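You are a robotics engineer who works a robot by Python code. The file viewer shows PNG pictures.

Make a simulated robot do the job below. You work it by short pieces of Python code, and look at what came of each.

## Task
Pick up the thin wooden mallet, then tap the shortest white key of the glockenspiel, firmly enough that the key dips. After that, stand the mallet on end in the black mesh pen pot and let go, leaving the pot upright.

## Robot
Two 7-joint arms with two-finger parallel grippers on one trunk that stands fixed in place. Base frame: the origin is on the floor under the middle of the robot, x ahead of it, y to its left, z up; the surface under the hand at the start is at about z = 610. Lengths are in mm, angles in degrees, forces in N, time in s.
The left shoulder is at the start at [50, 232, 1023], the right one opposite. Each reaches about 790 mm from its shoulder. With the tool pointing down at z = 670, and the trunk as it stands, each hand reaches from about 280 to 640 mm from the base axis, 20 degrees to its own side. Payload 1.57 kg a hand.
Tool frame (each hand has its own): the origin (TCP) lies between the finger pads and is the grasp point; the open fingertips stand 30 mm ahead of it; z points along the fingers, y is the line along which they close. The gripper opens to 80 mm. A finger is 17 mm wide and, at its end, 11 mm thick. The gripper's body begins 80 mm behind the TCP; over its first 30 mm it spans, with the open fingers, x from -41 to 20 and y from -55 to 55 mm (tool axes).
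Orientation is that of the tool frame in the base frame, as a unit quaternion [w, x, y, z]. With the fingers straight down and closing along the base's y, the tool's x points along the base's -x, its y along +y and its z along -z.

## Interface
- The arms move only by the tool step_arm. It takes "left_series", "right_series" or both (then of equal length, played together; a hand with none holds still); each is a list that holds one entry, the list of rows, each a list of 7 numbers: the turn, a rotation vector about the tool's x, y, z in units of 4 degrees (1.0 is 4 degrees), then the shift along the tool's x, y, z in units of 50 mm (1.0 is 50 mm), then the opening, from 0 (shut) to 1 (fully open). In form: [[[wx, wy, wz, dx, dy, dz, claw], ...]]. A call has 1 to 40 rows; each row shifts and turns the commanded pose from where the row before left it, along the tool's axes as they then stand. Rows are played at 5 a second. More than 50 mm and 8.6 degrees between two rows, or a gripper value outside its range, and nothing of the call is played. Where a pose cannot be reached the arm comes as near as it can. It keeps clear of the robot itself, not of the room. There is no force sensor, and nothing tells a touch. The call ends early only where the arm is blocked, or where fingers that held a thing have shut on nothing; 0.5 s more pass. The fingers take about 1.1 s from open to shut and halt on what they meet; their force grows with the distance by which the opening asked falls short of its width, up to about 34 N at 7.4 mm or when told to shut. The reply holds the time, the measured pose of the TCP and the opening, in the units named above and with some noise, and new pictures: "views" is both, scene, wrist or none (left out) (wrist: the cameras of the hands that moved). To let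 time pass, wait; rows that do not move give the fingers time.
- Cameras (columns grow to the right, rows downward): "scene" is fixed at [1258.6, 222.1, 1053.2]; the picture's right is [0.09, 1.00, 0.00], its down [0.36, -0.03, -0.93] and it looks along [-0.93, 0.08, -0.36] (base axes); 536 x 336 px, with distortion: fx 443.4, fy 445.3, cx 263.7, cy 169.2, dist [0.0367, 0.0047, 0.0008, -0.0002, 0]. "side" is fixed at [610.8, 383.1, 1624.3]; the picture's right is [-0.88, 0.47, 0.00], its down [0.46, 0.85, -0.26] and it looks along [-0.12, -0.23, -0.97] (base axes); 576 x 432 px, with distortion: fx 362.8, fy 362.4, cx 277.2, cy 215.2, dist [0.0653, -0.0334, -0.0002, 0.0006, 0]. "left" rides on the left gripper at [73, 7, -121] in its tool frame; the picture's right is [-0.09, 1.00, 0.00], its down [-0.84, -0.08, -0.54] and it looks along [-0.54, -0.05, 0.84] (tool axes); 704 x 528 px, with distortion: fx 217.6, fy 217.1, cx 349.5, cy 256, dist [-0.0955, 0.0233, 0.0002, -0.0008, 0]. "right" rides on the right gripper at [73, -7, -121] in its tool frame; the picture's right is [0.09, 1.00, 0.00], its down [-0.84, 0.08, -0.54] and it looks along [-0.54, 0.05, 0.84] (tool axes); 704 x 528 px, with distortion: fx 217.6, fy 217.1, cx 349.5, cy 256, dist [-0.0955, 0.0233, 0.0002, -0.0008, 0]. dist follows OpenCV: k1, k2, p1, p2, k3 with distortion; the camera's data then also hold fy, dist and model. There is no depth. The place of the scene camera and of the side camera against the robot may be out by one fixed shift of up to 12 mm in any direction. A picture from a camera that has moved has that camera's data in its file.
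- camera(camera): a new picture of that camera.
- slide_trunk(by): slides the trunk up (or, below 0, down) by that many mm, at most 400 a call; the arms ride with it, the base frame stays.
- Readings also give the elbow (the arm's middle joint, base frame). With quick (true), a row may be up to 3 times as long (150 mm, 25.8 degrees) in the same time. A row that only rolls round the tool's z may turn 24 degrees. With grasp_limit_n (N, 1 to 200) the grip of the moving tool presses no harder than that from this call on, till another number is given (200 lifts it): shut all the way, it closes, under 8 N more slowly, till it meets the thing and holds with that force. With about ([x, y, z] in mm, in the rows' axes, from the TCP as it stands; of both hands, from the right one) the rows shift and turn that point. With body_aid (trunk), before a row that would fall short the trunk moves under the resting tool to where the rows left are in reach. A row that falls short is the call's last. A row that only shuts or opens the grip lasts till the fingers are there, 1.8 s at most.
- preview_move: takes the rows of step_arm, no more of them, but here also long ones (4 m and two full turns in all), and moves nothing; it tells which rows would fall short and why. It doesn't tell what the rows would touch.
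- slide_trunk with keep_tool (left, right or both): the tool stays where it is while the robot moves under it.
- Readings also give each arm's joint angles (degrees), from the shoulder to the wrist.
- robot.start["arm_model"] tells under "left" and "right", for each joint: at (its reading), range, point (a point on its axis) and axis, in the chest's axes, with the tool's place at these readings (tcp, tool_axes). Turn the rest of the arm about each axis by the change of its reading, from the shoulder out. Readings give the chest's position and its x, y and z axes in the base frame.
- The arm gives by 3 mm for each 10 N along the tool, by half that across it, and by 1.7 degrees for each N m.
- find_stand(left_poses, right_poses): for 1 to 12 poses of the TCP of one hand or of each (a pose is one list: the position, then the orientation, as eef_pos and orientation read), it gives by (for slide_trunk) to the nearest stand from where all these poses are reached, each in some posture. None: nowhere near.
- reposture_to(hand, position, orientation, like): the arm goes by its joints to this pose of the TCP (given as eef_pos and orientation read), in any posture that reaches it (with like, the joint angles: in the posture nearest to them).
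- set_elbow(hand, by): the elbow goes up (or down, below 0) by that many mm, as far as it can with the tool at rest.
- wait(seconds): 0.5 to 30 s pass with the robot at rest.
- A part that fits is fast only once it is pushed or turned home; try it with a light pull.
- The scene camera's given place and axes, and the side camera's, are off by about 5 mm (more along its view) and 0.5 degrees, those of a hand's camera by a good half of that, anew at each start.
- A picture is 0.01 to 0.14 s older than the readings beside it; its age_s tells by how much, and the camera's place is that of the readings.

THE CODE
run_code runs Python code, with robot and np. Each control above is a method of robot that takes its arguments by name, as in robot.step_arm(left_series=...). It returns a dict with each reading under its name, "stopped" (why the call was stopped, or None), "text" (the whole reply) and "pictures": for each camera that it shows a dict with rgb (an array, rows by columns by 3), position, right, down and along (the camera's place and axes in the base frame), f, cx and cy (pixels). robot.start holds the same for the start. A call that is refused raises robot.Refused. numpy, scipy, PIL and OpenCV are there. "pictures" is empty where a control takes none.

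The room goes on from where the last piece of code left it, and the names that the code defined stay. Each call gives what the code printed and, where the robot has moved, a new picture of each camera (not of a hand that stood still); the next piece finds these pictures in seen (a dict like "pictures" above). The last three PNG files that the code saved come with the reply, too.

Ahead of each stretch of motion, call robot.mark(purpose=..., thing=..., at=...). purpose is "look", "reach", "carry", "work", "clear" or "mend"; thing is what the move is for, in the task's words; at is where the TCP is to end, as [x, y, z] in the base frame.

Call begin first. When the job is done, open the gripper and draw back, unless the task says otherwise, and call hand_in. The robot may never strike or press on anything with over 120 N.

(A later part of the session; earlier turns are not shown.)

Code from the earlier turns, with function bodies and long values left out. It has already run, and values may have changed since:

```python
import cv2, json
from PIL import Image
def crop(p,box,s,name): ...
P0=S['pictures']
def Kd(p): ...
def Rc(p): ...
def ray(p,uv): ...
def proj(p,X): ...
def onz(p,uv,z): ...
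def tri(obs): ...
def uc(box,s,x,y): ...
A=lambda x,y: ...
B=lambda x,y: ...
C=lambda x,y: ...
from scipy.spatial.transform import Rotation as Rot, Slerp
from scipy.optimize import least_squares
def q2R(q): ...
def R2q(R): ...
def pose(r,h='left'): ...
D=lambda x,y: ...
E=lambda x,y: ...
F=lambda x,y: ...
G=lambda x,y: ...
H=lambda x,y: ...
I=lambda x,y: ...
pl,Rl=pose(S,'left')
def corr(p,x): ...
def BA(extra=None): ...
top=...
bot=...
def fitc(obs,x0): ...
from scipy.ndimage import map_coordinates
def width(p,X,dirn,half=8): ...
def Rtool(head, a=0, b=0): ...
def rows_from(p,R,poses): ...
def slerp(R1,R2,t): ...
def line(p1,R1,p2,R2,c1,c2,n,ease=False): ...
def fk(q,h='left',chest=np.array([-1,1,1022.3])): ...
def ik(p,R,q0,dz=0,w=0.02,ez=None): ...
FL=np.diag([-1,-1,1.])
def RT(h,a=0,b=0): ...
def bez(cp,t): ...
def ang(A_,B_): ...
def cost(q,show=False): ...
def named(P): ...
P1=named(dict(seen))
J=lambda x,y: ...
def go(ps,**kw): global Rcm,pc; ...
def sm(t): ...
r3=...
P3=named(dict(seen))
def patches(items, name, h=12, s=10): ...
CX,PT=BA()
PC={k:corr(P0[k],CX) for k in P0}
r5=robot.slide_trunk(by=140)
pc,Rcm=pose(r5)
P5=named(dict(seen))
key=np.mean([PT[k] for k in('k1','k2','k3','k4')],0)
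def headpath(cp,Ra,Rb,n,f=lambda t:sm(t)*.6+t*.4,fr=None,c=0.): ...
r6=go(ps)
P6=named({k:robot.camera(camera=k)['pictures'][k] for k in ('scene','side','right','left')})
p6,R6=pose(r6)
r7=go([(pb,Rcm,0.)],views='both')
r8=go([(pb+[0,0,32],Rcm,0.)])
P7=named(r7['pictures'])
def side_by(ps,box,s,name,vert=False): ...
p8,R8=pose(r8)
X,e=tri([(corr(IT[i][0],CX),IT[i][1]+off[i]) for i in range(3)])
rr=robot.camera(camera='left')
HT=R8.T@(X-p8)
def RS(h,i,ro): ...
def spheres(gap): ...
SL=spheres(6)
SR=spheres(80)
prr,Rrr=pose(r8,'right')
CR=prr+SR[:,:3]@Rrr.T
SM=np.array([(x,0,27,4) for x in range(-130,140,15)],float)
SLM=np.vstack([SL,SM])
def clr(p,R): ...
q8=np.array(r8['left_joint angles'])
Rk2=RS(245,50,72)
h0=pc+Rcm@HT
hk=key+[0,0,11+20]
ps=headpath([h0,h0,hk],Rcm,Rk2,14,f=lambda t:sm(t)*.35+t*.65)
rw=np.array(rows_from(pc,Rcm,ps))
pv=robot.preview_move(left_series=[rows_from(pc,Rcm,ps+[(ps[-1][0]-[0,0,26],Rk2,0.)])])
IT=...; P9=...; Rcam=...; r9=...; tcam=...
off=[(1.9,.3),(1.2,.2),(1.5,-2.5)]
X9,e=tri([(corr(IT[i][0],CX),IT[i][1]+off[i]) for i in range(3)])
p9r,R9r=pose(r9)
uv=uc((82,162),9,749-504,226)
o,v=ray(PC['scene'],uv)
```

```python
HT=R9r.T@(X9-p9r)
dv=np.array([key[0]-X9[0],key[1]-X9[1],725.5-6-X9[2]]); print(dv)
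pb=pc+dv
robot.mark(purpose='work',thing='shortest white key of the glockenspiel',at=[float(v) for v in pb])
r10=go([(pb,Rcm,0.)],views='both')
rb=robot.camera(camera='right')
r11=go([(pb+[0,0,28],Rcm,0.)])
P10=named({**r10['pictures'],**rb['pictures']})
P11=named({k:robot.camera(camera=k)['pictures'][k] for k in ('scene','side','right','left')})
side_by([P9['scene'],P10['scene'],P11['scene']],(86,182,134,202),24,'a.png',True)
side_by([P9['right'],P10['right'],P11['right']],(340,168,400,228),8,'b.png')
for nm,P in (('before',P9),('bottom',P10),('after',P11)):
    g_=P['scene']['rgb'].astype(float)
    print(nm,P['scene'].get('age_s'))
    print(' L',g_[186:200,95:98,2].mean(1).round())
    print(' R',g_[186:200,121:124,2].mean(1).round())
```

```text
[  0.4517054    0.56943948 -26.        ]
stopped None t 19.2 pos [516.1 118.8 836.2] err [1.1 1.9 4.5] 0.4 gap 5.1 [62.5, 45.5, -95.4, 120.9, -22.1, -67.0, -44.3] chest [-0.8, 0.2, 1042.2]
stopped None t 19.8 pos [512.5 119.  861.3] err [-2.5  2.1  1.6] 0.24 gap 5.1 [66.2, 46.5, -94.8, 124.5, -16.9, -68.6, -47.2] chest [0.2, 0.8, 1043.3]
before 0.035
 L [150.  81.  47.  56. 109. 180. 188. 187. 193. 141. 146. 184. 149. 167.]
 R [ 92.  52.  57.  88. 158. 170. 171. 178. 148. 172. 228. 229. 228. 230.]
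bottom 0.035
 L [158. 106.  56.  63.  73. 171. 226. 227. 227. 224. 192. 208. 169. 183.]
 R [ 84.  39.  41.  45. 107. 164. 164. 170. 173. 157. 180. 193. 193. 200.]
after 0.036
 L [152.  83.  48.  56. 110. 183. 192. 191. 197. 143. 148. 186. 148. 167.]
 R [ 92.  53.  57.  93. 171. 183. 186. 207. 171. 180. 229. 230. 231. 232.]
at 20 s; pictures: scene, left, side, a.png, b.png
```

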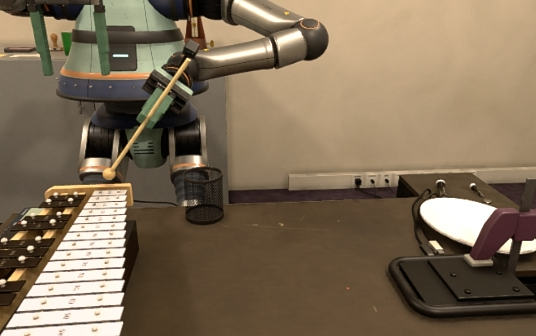

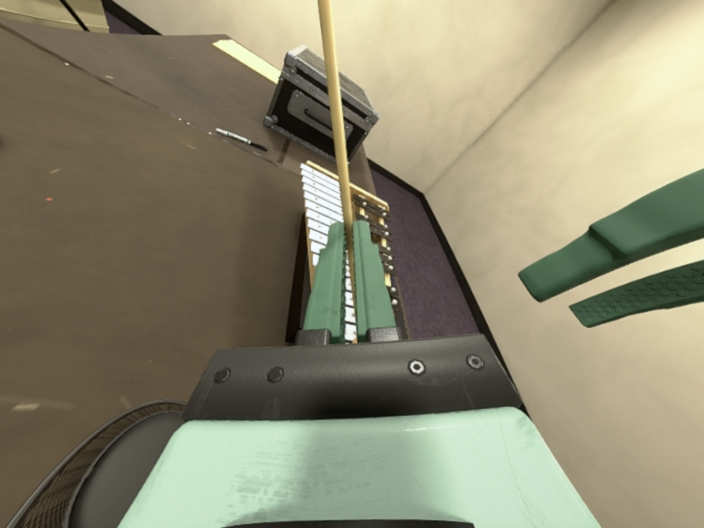

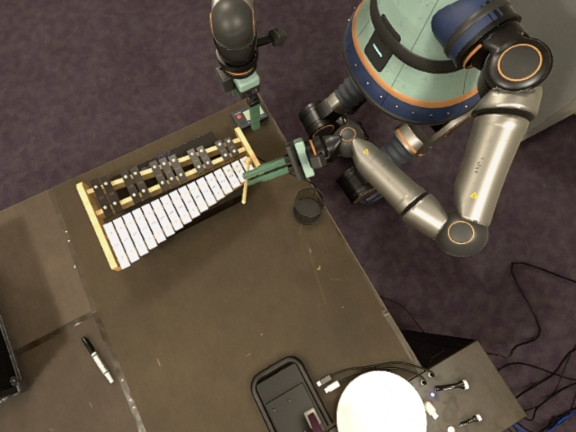

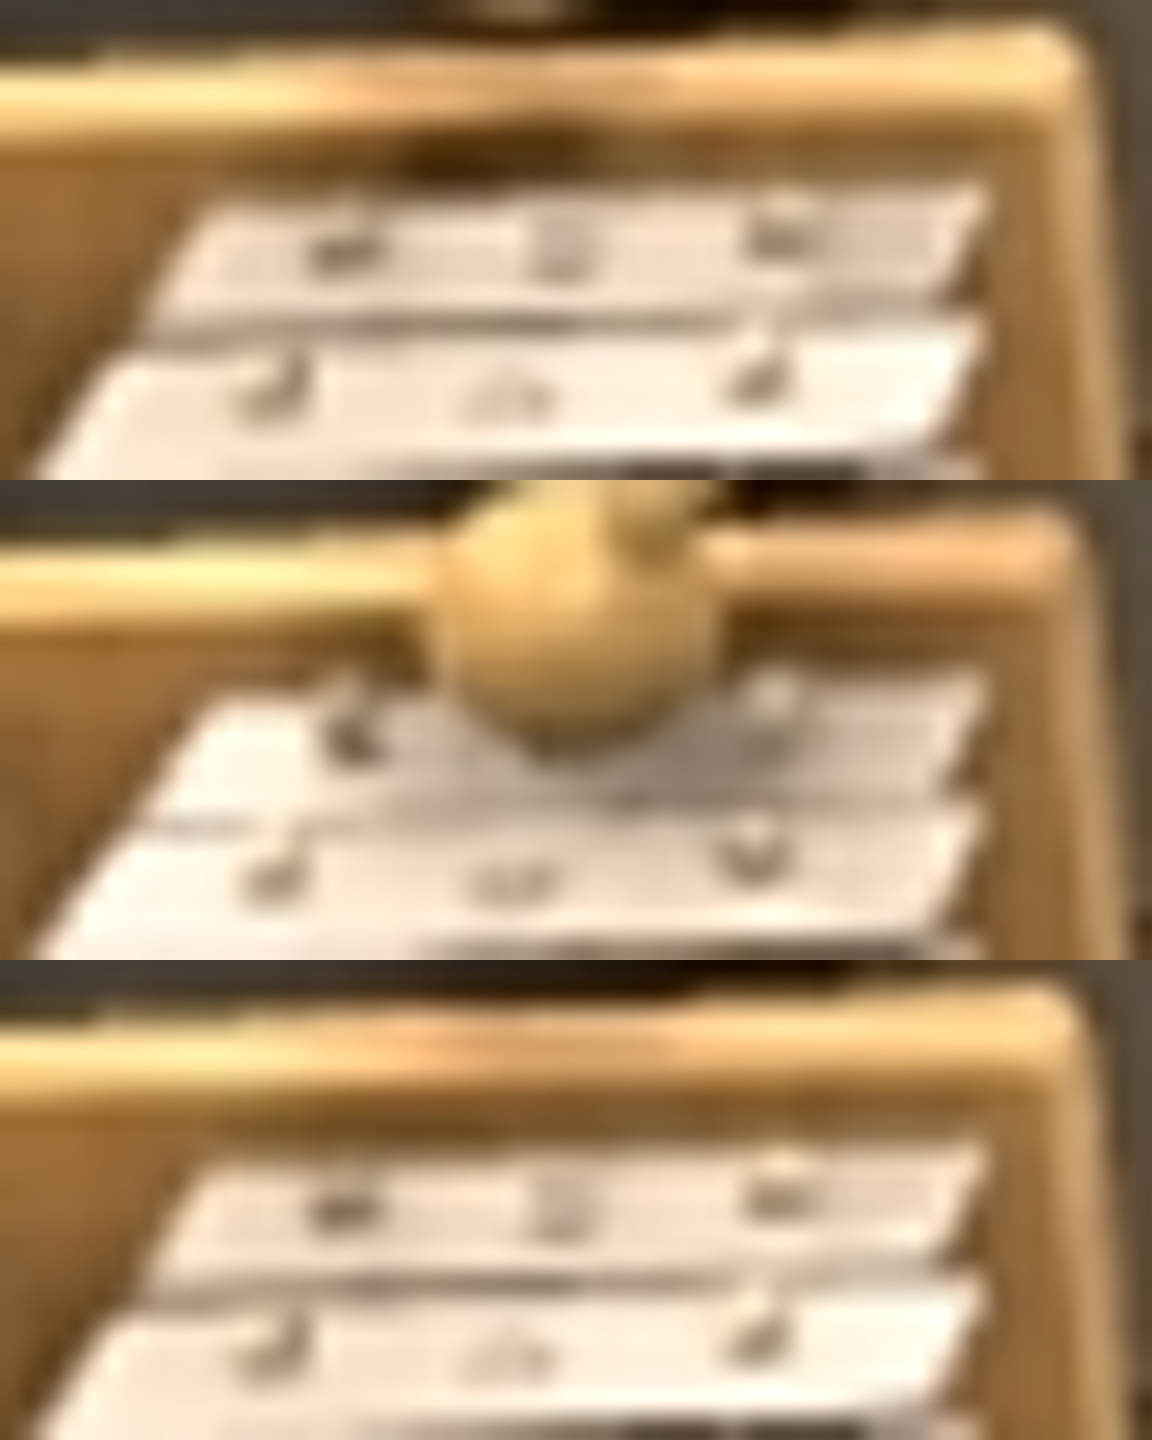

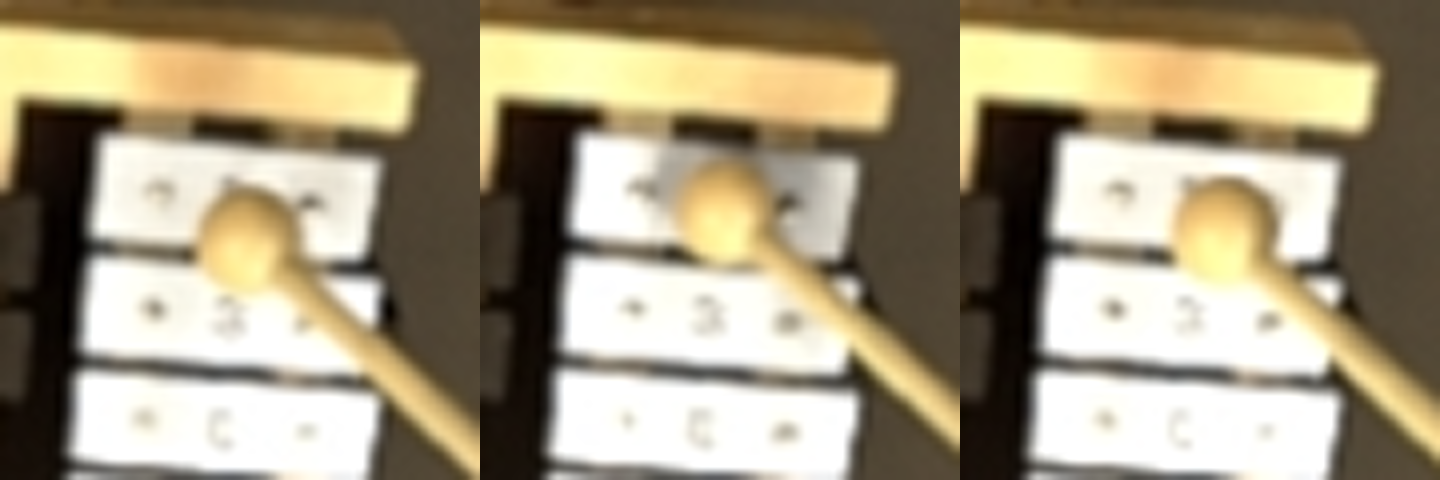

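```python
from scipy.ndimage import gaussian_filter
def shift(a,b,box):
    A_=a['rgb'].astype(float).mean(2);B_=b['rgb'].astype(float).mean(2)
    A_=gaussian_filter(A_,.6);B_=gaussian_filter(B_,.6)
    ys,xs=np.mgrid[box[1]:box[3],box[0]:box[2]]
    def res(x): return (map_coordinates(B_,[ys+x[1],xs+x[0]],order=3)*x[2]+x[3]-A_[ys,xs]).ravel()
    return least_squares(res,[0.01,0.01,1,0],diff_step=1e-2).x[:2].round(2)
boxes={'key1 L':(90,188,99,194),'key1 R':(121,187,129,193),'frame L':(42,183,80,192),'frame R':(124,180,135,187),'key2':(86,198,97,204),'key3-4':(80,203,130,216),'key6-8':(55,224,130,250),'key12-14':(5,290,125,330),'black':(45,190,84,208),'pot':(180,205,228,228),'tray':(385,250,470,320),'socket':(345,170,400,192)}
for k,b in boxes.items(): print(k,'2nd',shift(P9['scene'],P10['scene'],b),'after',shift(P9['scene'],P11['scene'],b),'1st',shift(P6['scene'],P7['scene'],b),'start',shift(P0['scene'],P11['scene'],b))
```

```text
key1 L 2nd [0.24 0.54] after [-0.02 -0.01] 1st [ 0.16 -0.05] start [-0.15  0.09]
key1 R 2nd [0.02 0.59] after [-0.18 -0.  ] 1st [0.1  0.19] start [0.13 0.08]
frame L 2nd [0.17 0.06] after [ 0.01 -0.  ] 1st [0.01 0.  ] start [ 0.01 -0.  ]
frame R 2nd [-0.12  0.16] after [-0.06  0.01] 1st [ 2.64 -0.61] start [-0.06  0.  ]
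key2 2nd [ 0.11 -0.04] after [-0.01  0.01] 1st [ 0.03 -0.01] start [-0.13  0.05]
key3-4 2nd [-0.06  0.1 ] after [-0.04 -0.  ] 1st [-0.01 -0.  ] start [0.01 0.02]
key6-8 2nd [0.02 0.09] after [-0.02 -0.01] 1st [-0.  0.] start [-0.02 -0.  ]
key12-14 2nd [0.06 0.09] after [-0.01 -0.02] 1st [0. 0.] start [-0.01 -0.02]
black 2nd [0.01 0.08] after [-0.02 -0.  ] 1st [0.02 0.  ] start [-0.02 -0.  ]
pot 2nd [ 0.01 -0.01] after [ 0. -0.] 1st [ 0.   -0.01] start [-0.04  0.19]
tray 2nd [0. 0.] after [0. 0.] 1st [ 0. -0.] start [-0. -0.]
socket 2nd [-0.01 -0.  ] after [-0.  0.] 1st [ 0. -0.] start [-0. -0.]
at 20 s; pictures: none, as the robot has not moved
```

```python
tp,_=fitc(top,[405,188,705,40]); bt,_=fitc(bot,[405,188,612,40]); print(tp,bt)
def circ(c,n=60): a=np.linspace(0,2*np.pi,n,endpoint=False); return np.c_[c[0]+c[3]*np.cos(a),c[1]+c[3]*np.sin(a),np.full(n,c[2])]
def overlay(p,pts,box,s):
    im=cv2.resize((255*(p['rgb'][box[1]:box[3],box[0]:box[2]]/255.)**.6).astype(np.uint8),None,fx=s,fy=s,interpolation=cv2.INTER_CUBIC)
    for a in proj(corr(p,CX),pts): cv2.circle(im,(int((a[0]-box[0]+.5)*s),int((a[1]-box[1]+.5)*s)),2,(255,0,0),-1)
    return im
pts=np.vstack([circ(tp,30),circ(bt,30)])
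Image.fromarray(np.hstack([overlay(P6['left'],pts,(195,125,325,245),5),overlay(P3['right'],pts,(460,90,600,210),5)])).save('a.png')
p11,R11=pose(r11)
IT=[(P11[k],proj(corr(P11[k],CX),p11+R11@HT)[0],k) for k in ('scene','side','right')]
patches(IT,'b.png')
for h,ro in ((245,72),(240,75),(235,80),(230,90)):
    Rp=RS(h,70,ro); pp=np.array([tp[0],tp[1],624.])-Rp@HT
    ps=line(pc,Rcm,pp+[0,0,110],Rp,0,0,6)+line(pp+[0,0,110],Rp,pp,Rp,0,0,3)+line(pp,Rp,pp-Rp[:,2]*70+[0,0,25],Rp,.6,1,3)
    print(h,ro,round(ang(Rp,Rcm)),pp.round(),Rp[:,2].round(2),robot.preview_move(left_series=[rows_from(pc,Rcm,ps)])['text'][:250])
    for p_ in (pp,ps[-1][0]):
        q,e,pts=ik(p_,Rp,np.array(r11['left_joint angles']),20); print('   ',q.round(),pts[3].round(),pts[5].round())
```

```text
[404.  192.1 704.5  39.6] [403.6 192.1 615.4  40.3]
245 72 20 [397. 240. 758.] [ 0.98 -0.14 -0.11] left hand would fall short: row 6 (row 6: joint 4 at its end (1 is at the shoulder); short by 20.0 mm and 2.0 degrees; another posture of the arm reaches the last pose; with body_aid the robot looks for a place from which the rows are in reach)
    [  50.   66. -115.  126.  -61.  -73.  -38.] [147. 495. 949.] [190. 269. 780.]
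    [  45.   76. -119.  138.  -71.  -78.  -41.] [105. 514. 972.] [121. 279. 812.]
240 75 21 [402. 241. 757.] [ 0.96 -0.27 -0.09] every row is in reach
    [  52.   70. -116.  123.  -70.  -63.  -30.] [136. 504. 964.] [200. 299. 776.]
    [  47.   83. -118.  134.  -80.  -65.  -30.] [ 82. 523. 999.] [133. 318. 807.]
235 80 26 [407. 244. 756.] [ 0.9  -0.43 -0.06] every row is in reach
    [  57.   73. -119.  117.  -83.  -55.  -16.] [131. 509. 977.] [218. 334. 769.]
    [  49.   88. -116.  126.  -95.  -55.  -13.] [  66.  527. 1016.] [155. 364. 798.]
230 90 38 [414. 247. 755.] [ 0.77 -0.64 -0.  ] every row is in reach
    [  74.   69. -137.  105. -104.  -57.    8.] [159. 503. 995.] [253. 382. 755.]
    [  55.   87. -116.  111. -121.  -53.   17.] [  72.  526. 1015.] [199. 427. 780.]
at 20 s; pictures: scene, side, a.png, b.png
```

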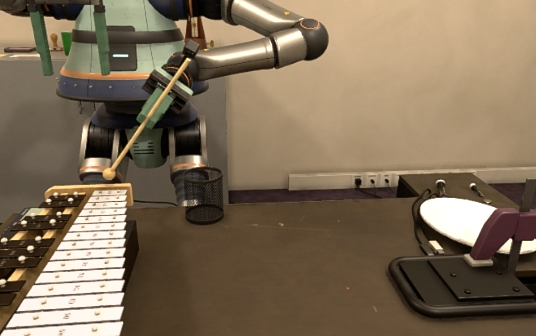

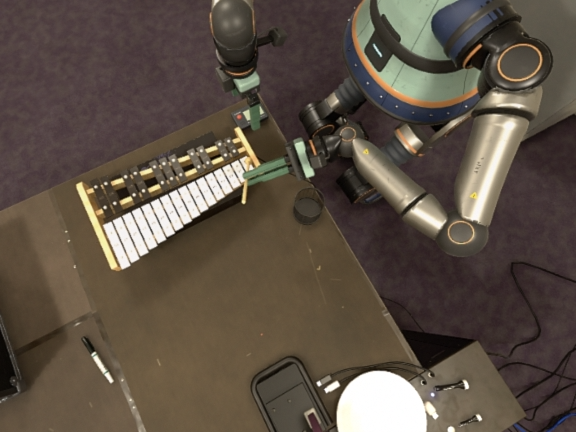

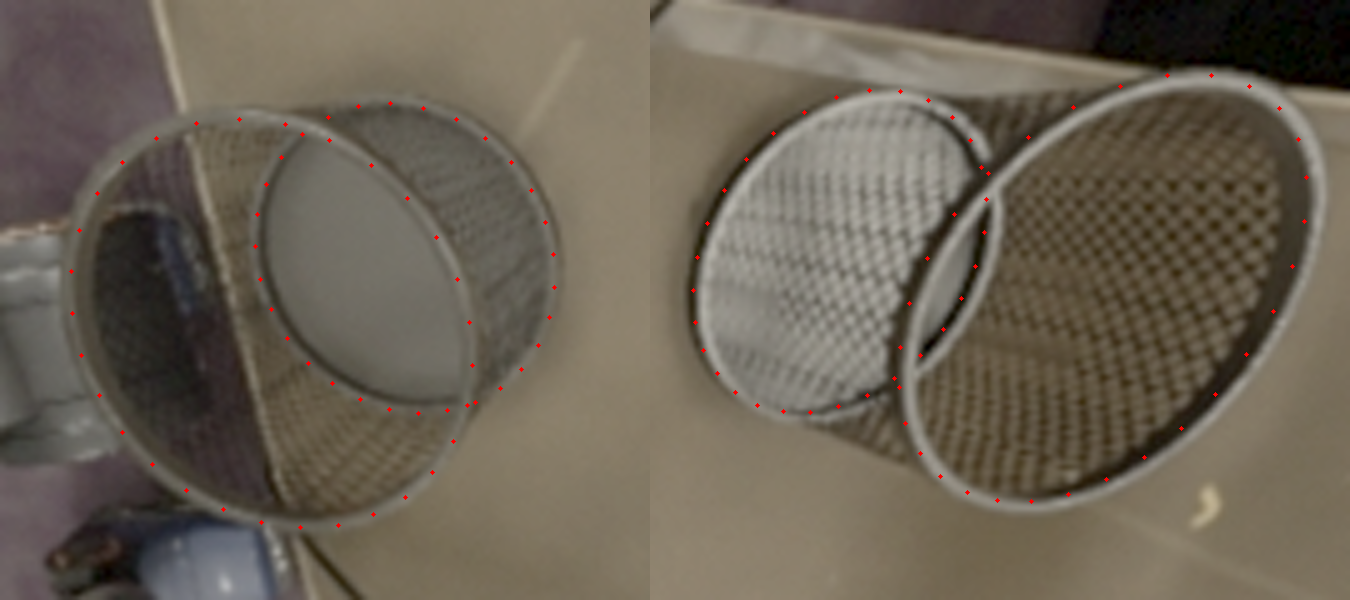

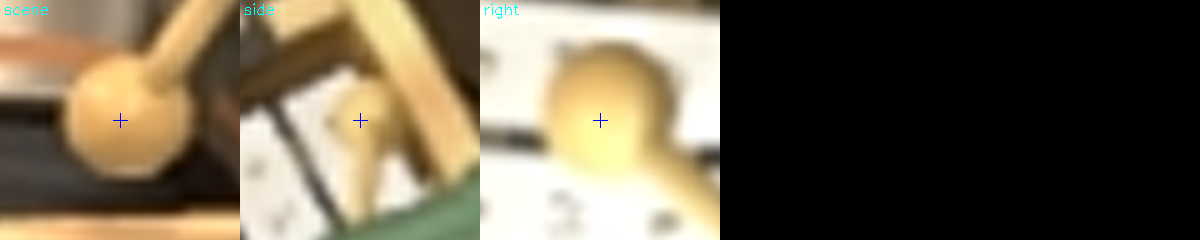

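```python
pot=np.array([404.5,192.5,706.5,40.]); rim=circ(pot,120)
Rp=RS(232,70,82); h0=pc+Rcm@HT
cp=[h0,[440,135,765],[400,208,790],[408,200,715],[404.5,192.5,640]]
ps=headpath(cp,Rcm,Rp,13,f=lambda t:sm(t)*.5+t*.5,fr=lambda t:sm(min(1,t*1.7)))
def rimclr(p,R):
    h=p+R@HT; st=np.array([p+R@(HT+(np.array([0,0,25.])-HT)*t) for t in np.linspace(0,1,60)])
    return round(np.linalg.norm(rim-h,axis=1).min()-13,1), round(np.linalg.norm(rim[:,None]-st[None],axis=2).min()-5,1)
for p,R,c in ps: print((p+R@HT).round(),rimclr(p,R),round(clr(p,R)))
pv=robot.preview_move(left_series=[rows_from(pc,Rcm,ps)]); print(pv['text'])
if 'every row' in pv['text'] and min(min(rimclr(p,R)) for p,R,c in ps)>8:
    robot.mark(purpose='carry',thing='thin wooden mallet, into the black mesh pen pot',at=[float(v) for v in ps[-1][0]-[0,0,16]])
    r12=go(ps)
    P12=named({k:robot.camera(camera=k)['pictures'][k] for k in ('scene','side','right','left')}); p12,R12=pose(r12)
    pts=np.array([p12+R12@HT,p12+R12@[0,0,25]])
    Image.fromarray(np.hstack([overlay(P12['scene'],pts,(175,130,255,230),7),overlay(P12['right'],pts,(425,90,545,190),7)])).save('a.png')
    Image.fromarray(overlay(P12['side'],pts,(280,175,350,245),10)).save('b.png')
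```

```text
[492.  49. 751.] (np.float64(122.4), np.float64(129.9)) 75
[478.  73. 755.] (np.float64(98.3), np.float64(106.3)) 87
[462.  99. 760.] (np.float64(74.5), np.float64(82.5)) 99
[447. 125. 762.] (np.float64(55.5), np.float64(63.5)) 111
[434. 149. 762.] (np.float64(44.0), np.float64(52.0)) 126
[423. 168. 757.] (np.float64(38.7), np.float64(46.7)) 140
[415. 182. 747.] (np.float64(34.9), np.float64(42.9)) 153
[410. 191. 732.] (np.float64(29.8), np.float64(37.8)) 166
[407. 195. 713.] (np.float64(23.7), np.float64(31.3)) 176
[406. 196. 693.] (np.float64(25.5), np.float64(24.0)) 186
[406. 195. 672.] (np.float64(37.4), np.float64(17.9)) 196
[405. 194. 654.] (np.float64(52.1), np.float64(13.1)) 202
[404. 192. 640.] (np.float64(64.6), np.float64(9.6)) 205
every row is in reach
stopped None t 22.7 pos [412.2 248.  772.2] err [1.7 3.5 0.2] 0.13 gap 5.1 [47.2, 77.3, -103.8, 116.2, -93.7, -45.7, -7.6] chest [0.1, 0.7, 1043.4]
at 23 s; pictures: scene, left, side, a.png, b.png
```

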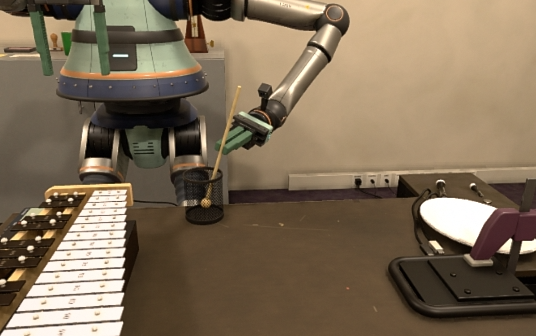

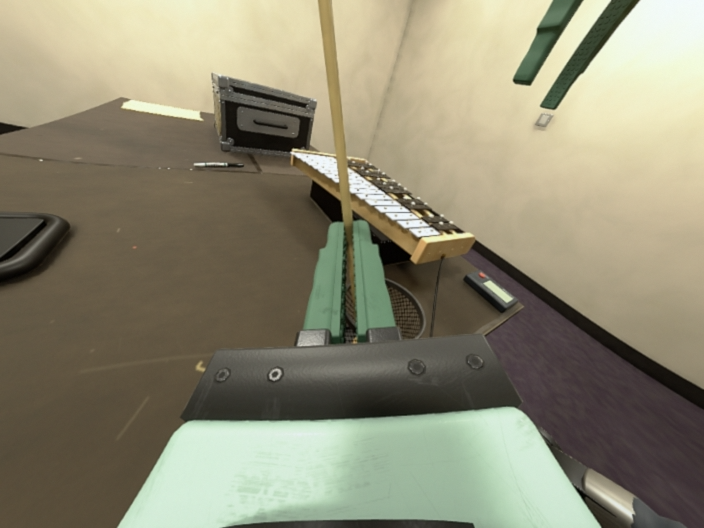

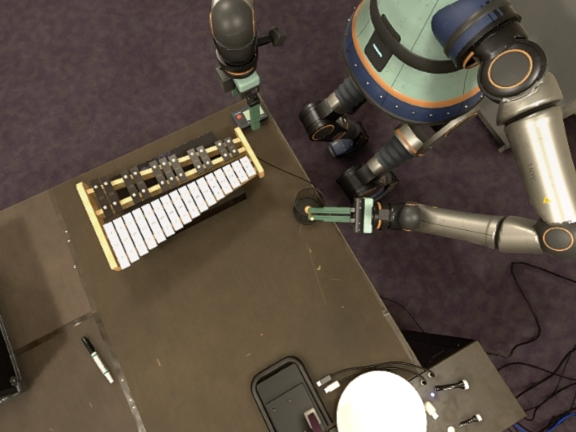

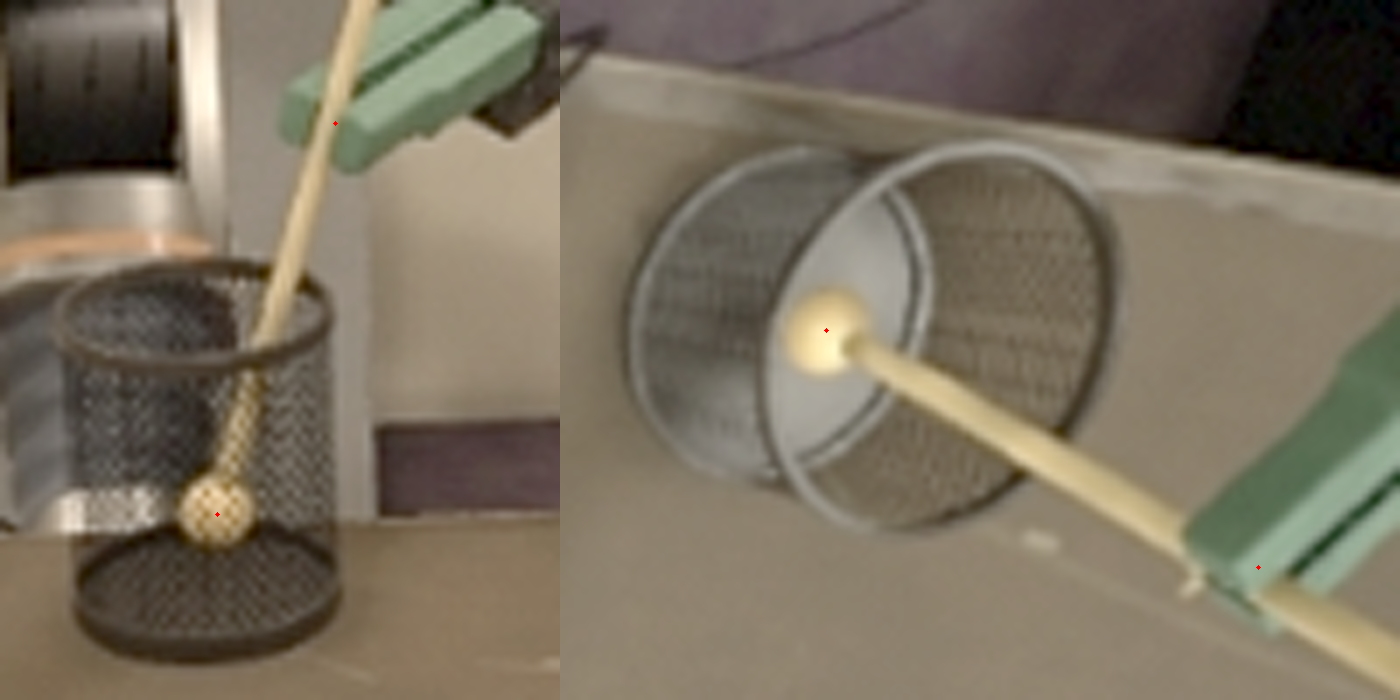

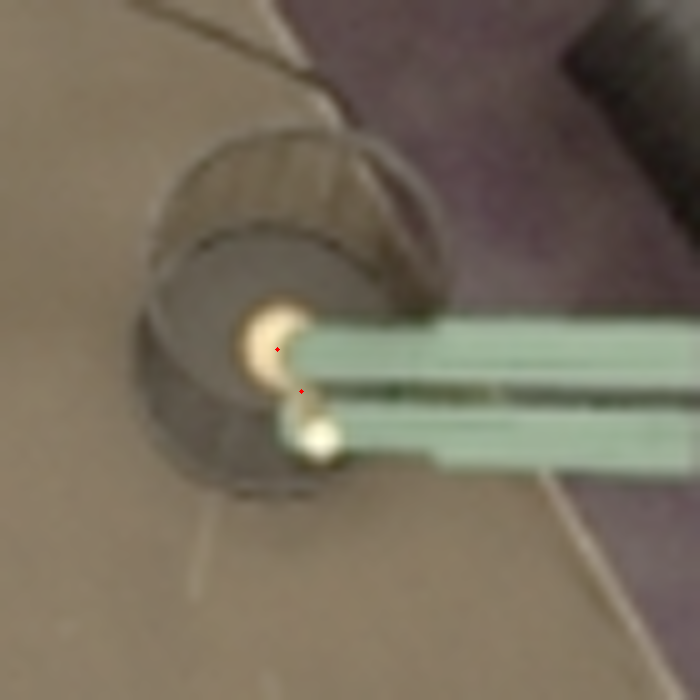

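```python
print((p12+R12@HT).round(1))
pd_=pc+[-0.6,-0.8,-17.5]
robot.mark(purpose='carry',thing='thin wooden mallet, into the black mesh pen pot',at=[float(v) for v in pd_])
r13=go([(pc+(pd_-pc)*t,Rcm,0.) for t in (.5,.85,1)])
robot.mark(purpose='clear',thing='thin wooden mallet',at=[float(v) for v in pd_])
r14=go([(pd_,Rcm,1.)])
P14=named({k:robot.camera(camera=k)['pictures'][k] for k in ('scene','side','right')})
pts=np.vstack([circ(tp,12),circ(bt,12)])
Image.fromarray(np.hstack([overlay(P14['scene'],pts,(175,130,255,230),7),overlay(P14['right'],pts,(425,90,545,190),7)])).save('a.png')
```

```text
[406.  196.2 640.1]
stopped None t 23.7 pos [411.3 245.7 755.1] err [1.4 2.  0.6] 0.22 gap 5.1 [48.9, 74.8, -108.2, 113.6, -93.8, -48.6, -7.5] chest [0.1, 0.7, 1042.9]
stopped None t 24.8 pos [411.6 245.6 755.2] err [1.7 1.9 0.7] 0.13 gap 79.7 [48.9, 74.7, -108.2, 113.6, -93.8, -48.6, -7.6] chest [0.1, 0.7, 1042.8]
at 25 s; pictures: scene, left, side, a.png
```

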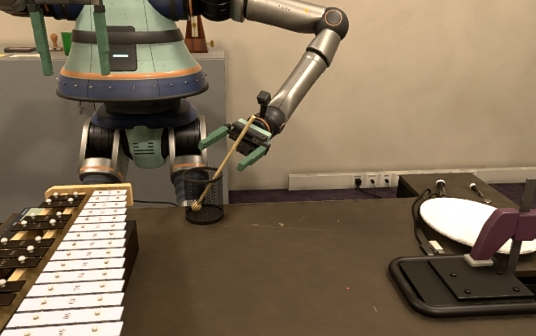

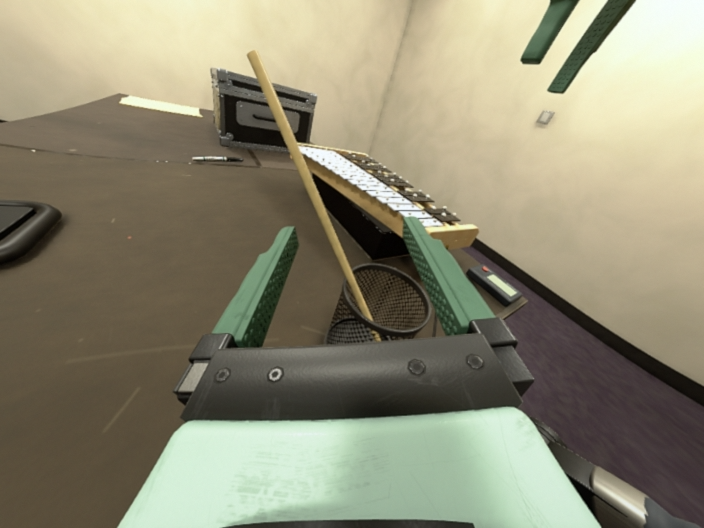

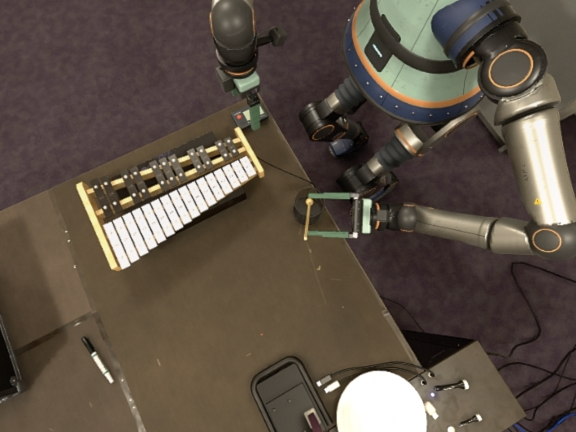

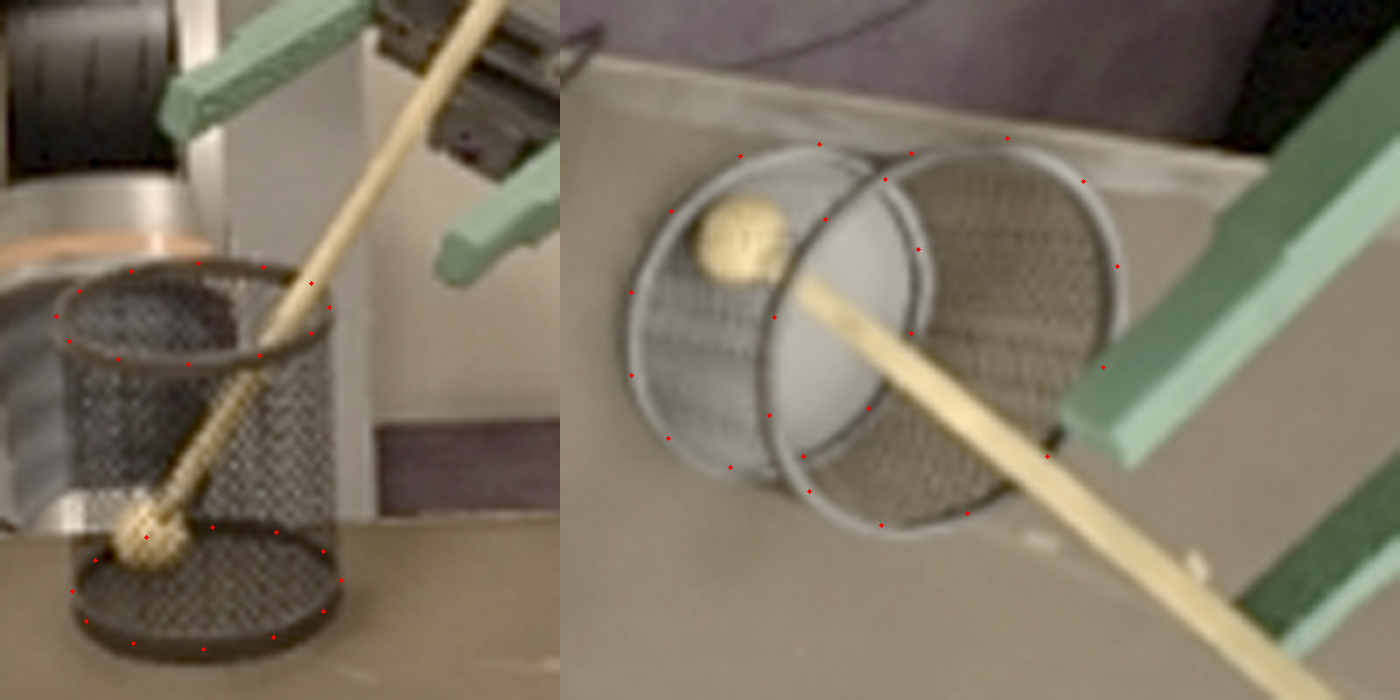

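```python
pe=pc-Rcm[:,2]*85+[0,15,20]
ps=line(pc,Rcm,pe,Rcm,1,1,5,ease=True)
pv=robot.preview_move(left_series=[rows_from(pc,Rcm,ps)]); print(pv['text'])
if 'every row' in pv['text']:
    robot.mark(purpose='clear',thing='thin wooden mallet',at=[float(v) for v in pe])
    r15=go(ps)
    P15=named({k:robot.camera(camera=k)['pictures'][k] for k in ('scene','side','right')})
    side_by([P0['scene'],P14['scene'],P15['scene']],(175,100,275,235),5,'a.png')
    for k in ('frame L','key6-8','key12-14','tray'): print(k,shift(P0['scene'],P15['scene'],boxes[k]))
    print('mallet+pot since release',shift(P14['scene'],P15['scene'],(180,160,228,228)))
```

```text
every row is in reach
stopped None t 26.2 pos [335.9 303.3 781.2] err [-0.9  1.5  2.7] 0.13 gap 79.7 [44.5, 91.7, -111.4, 119.8, -109.6, -54.3, 3.3] chest [-0.0, 0.7, 1042.8]
frame L [ 0.01 -0.  ]
key6-8 [-0.03 -0.01]
key12-14 [-0.01 -0.02]
tray [-0.01 -0.  ]
mallet+pot since release [-0.02 -0.  ]
at 26 s; pictures: scene, left, side, a.png
```

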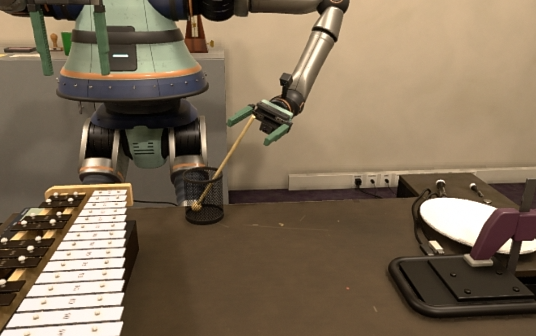

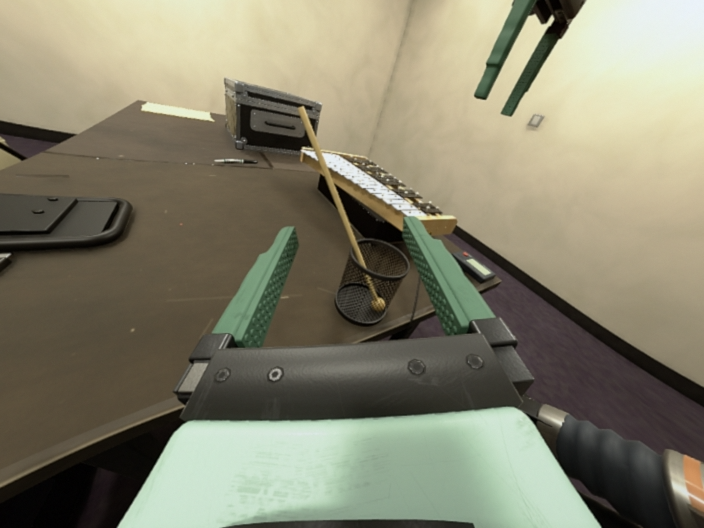

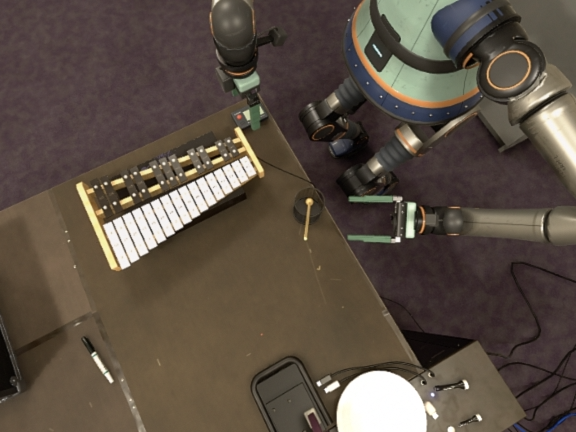

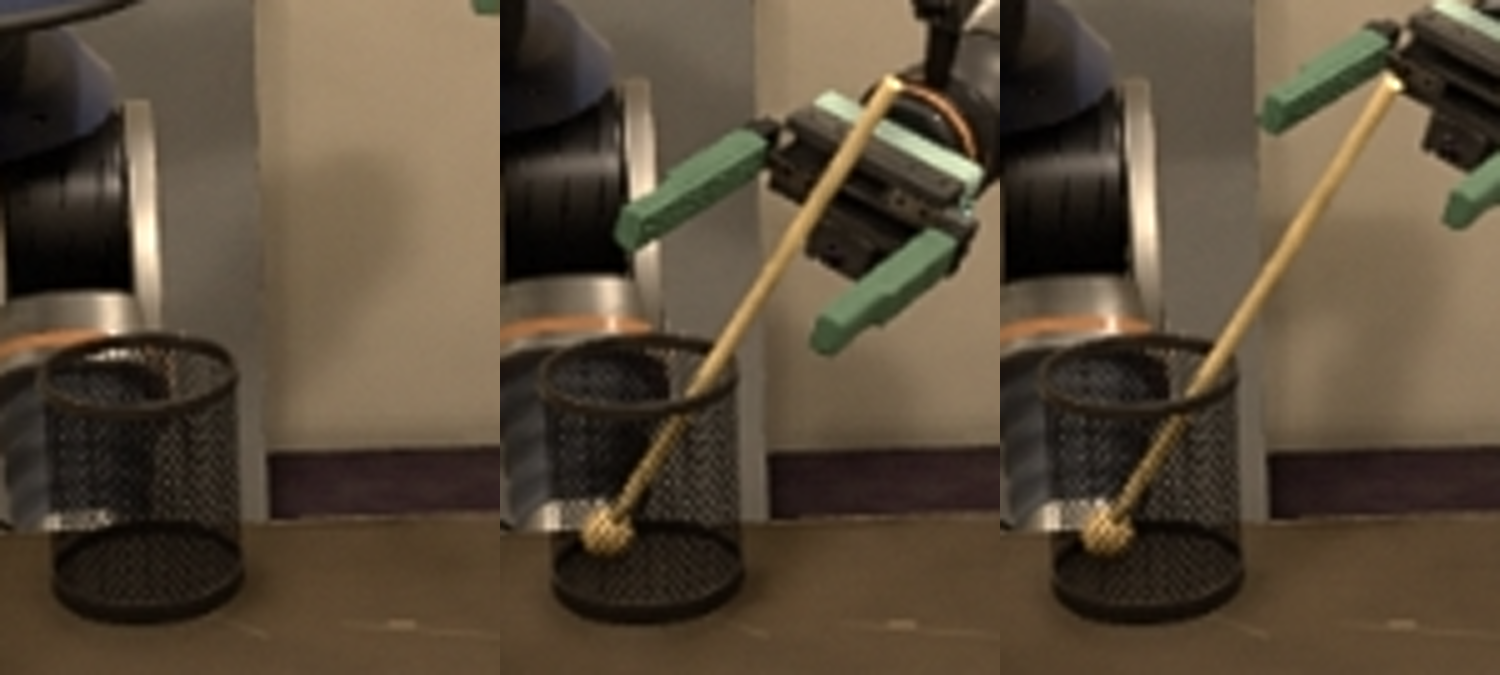

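Request:
hand_in()

```text
Handed in.
```

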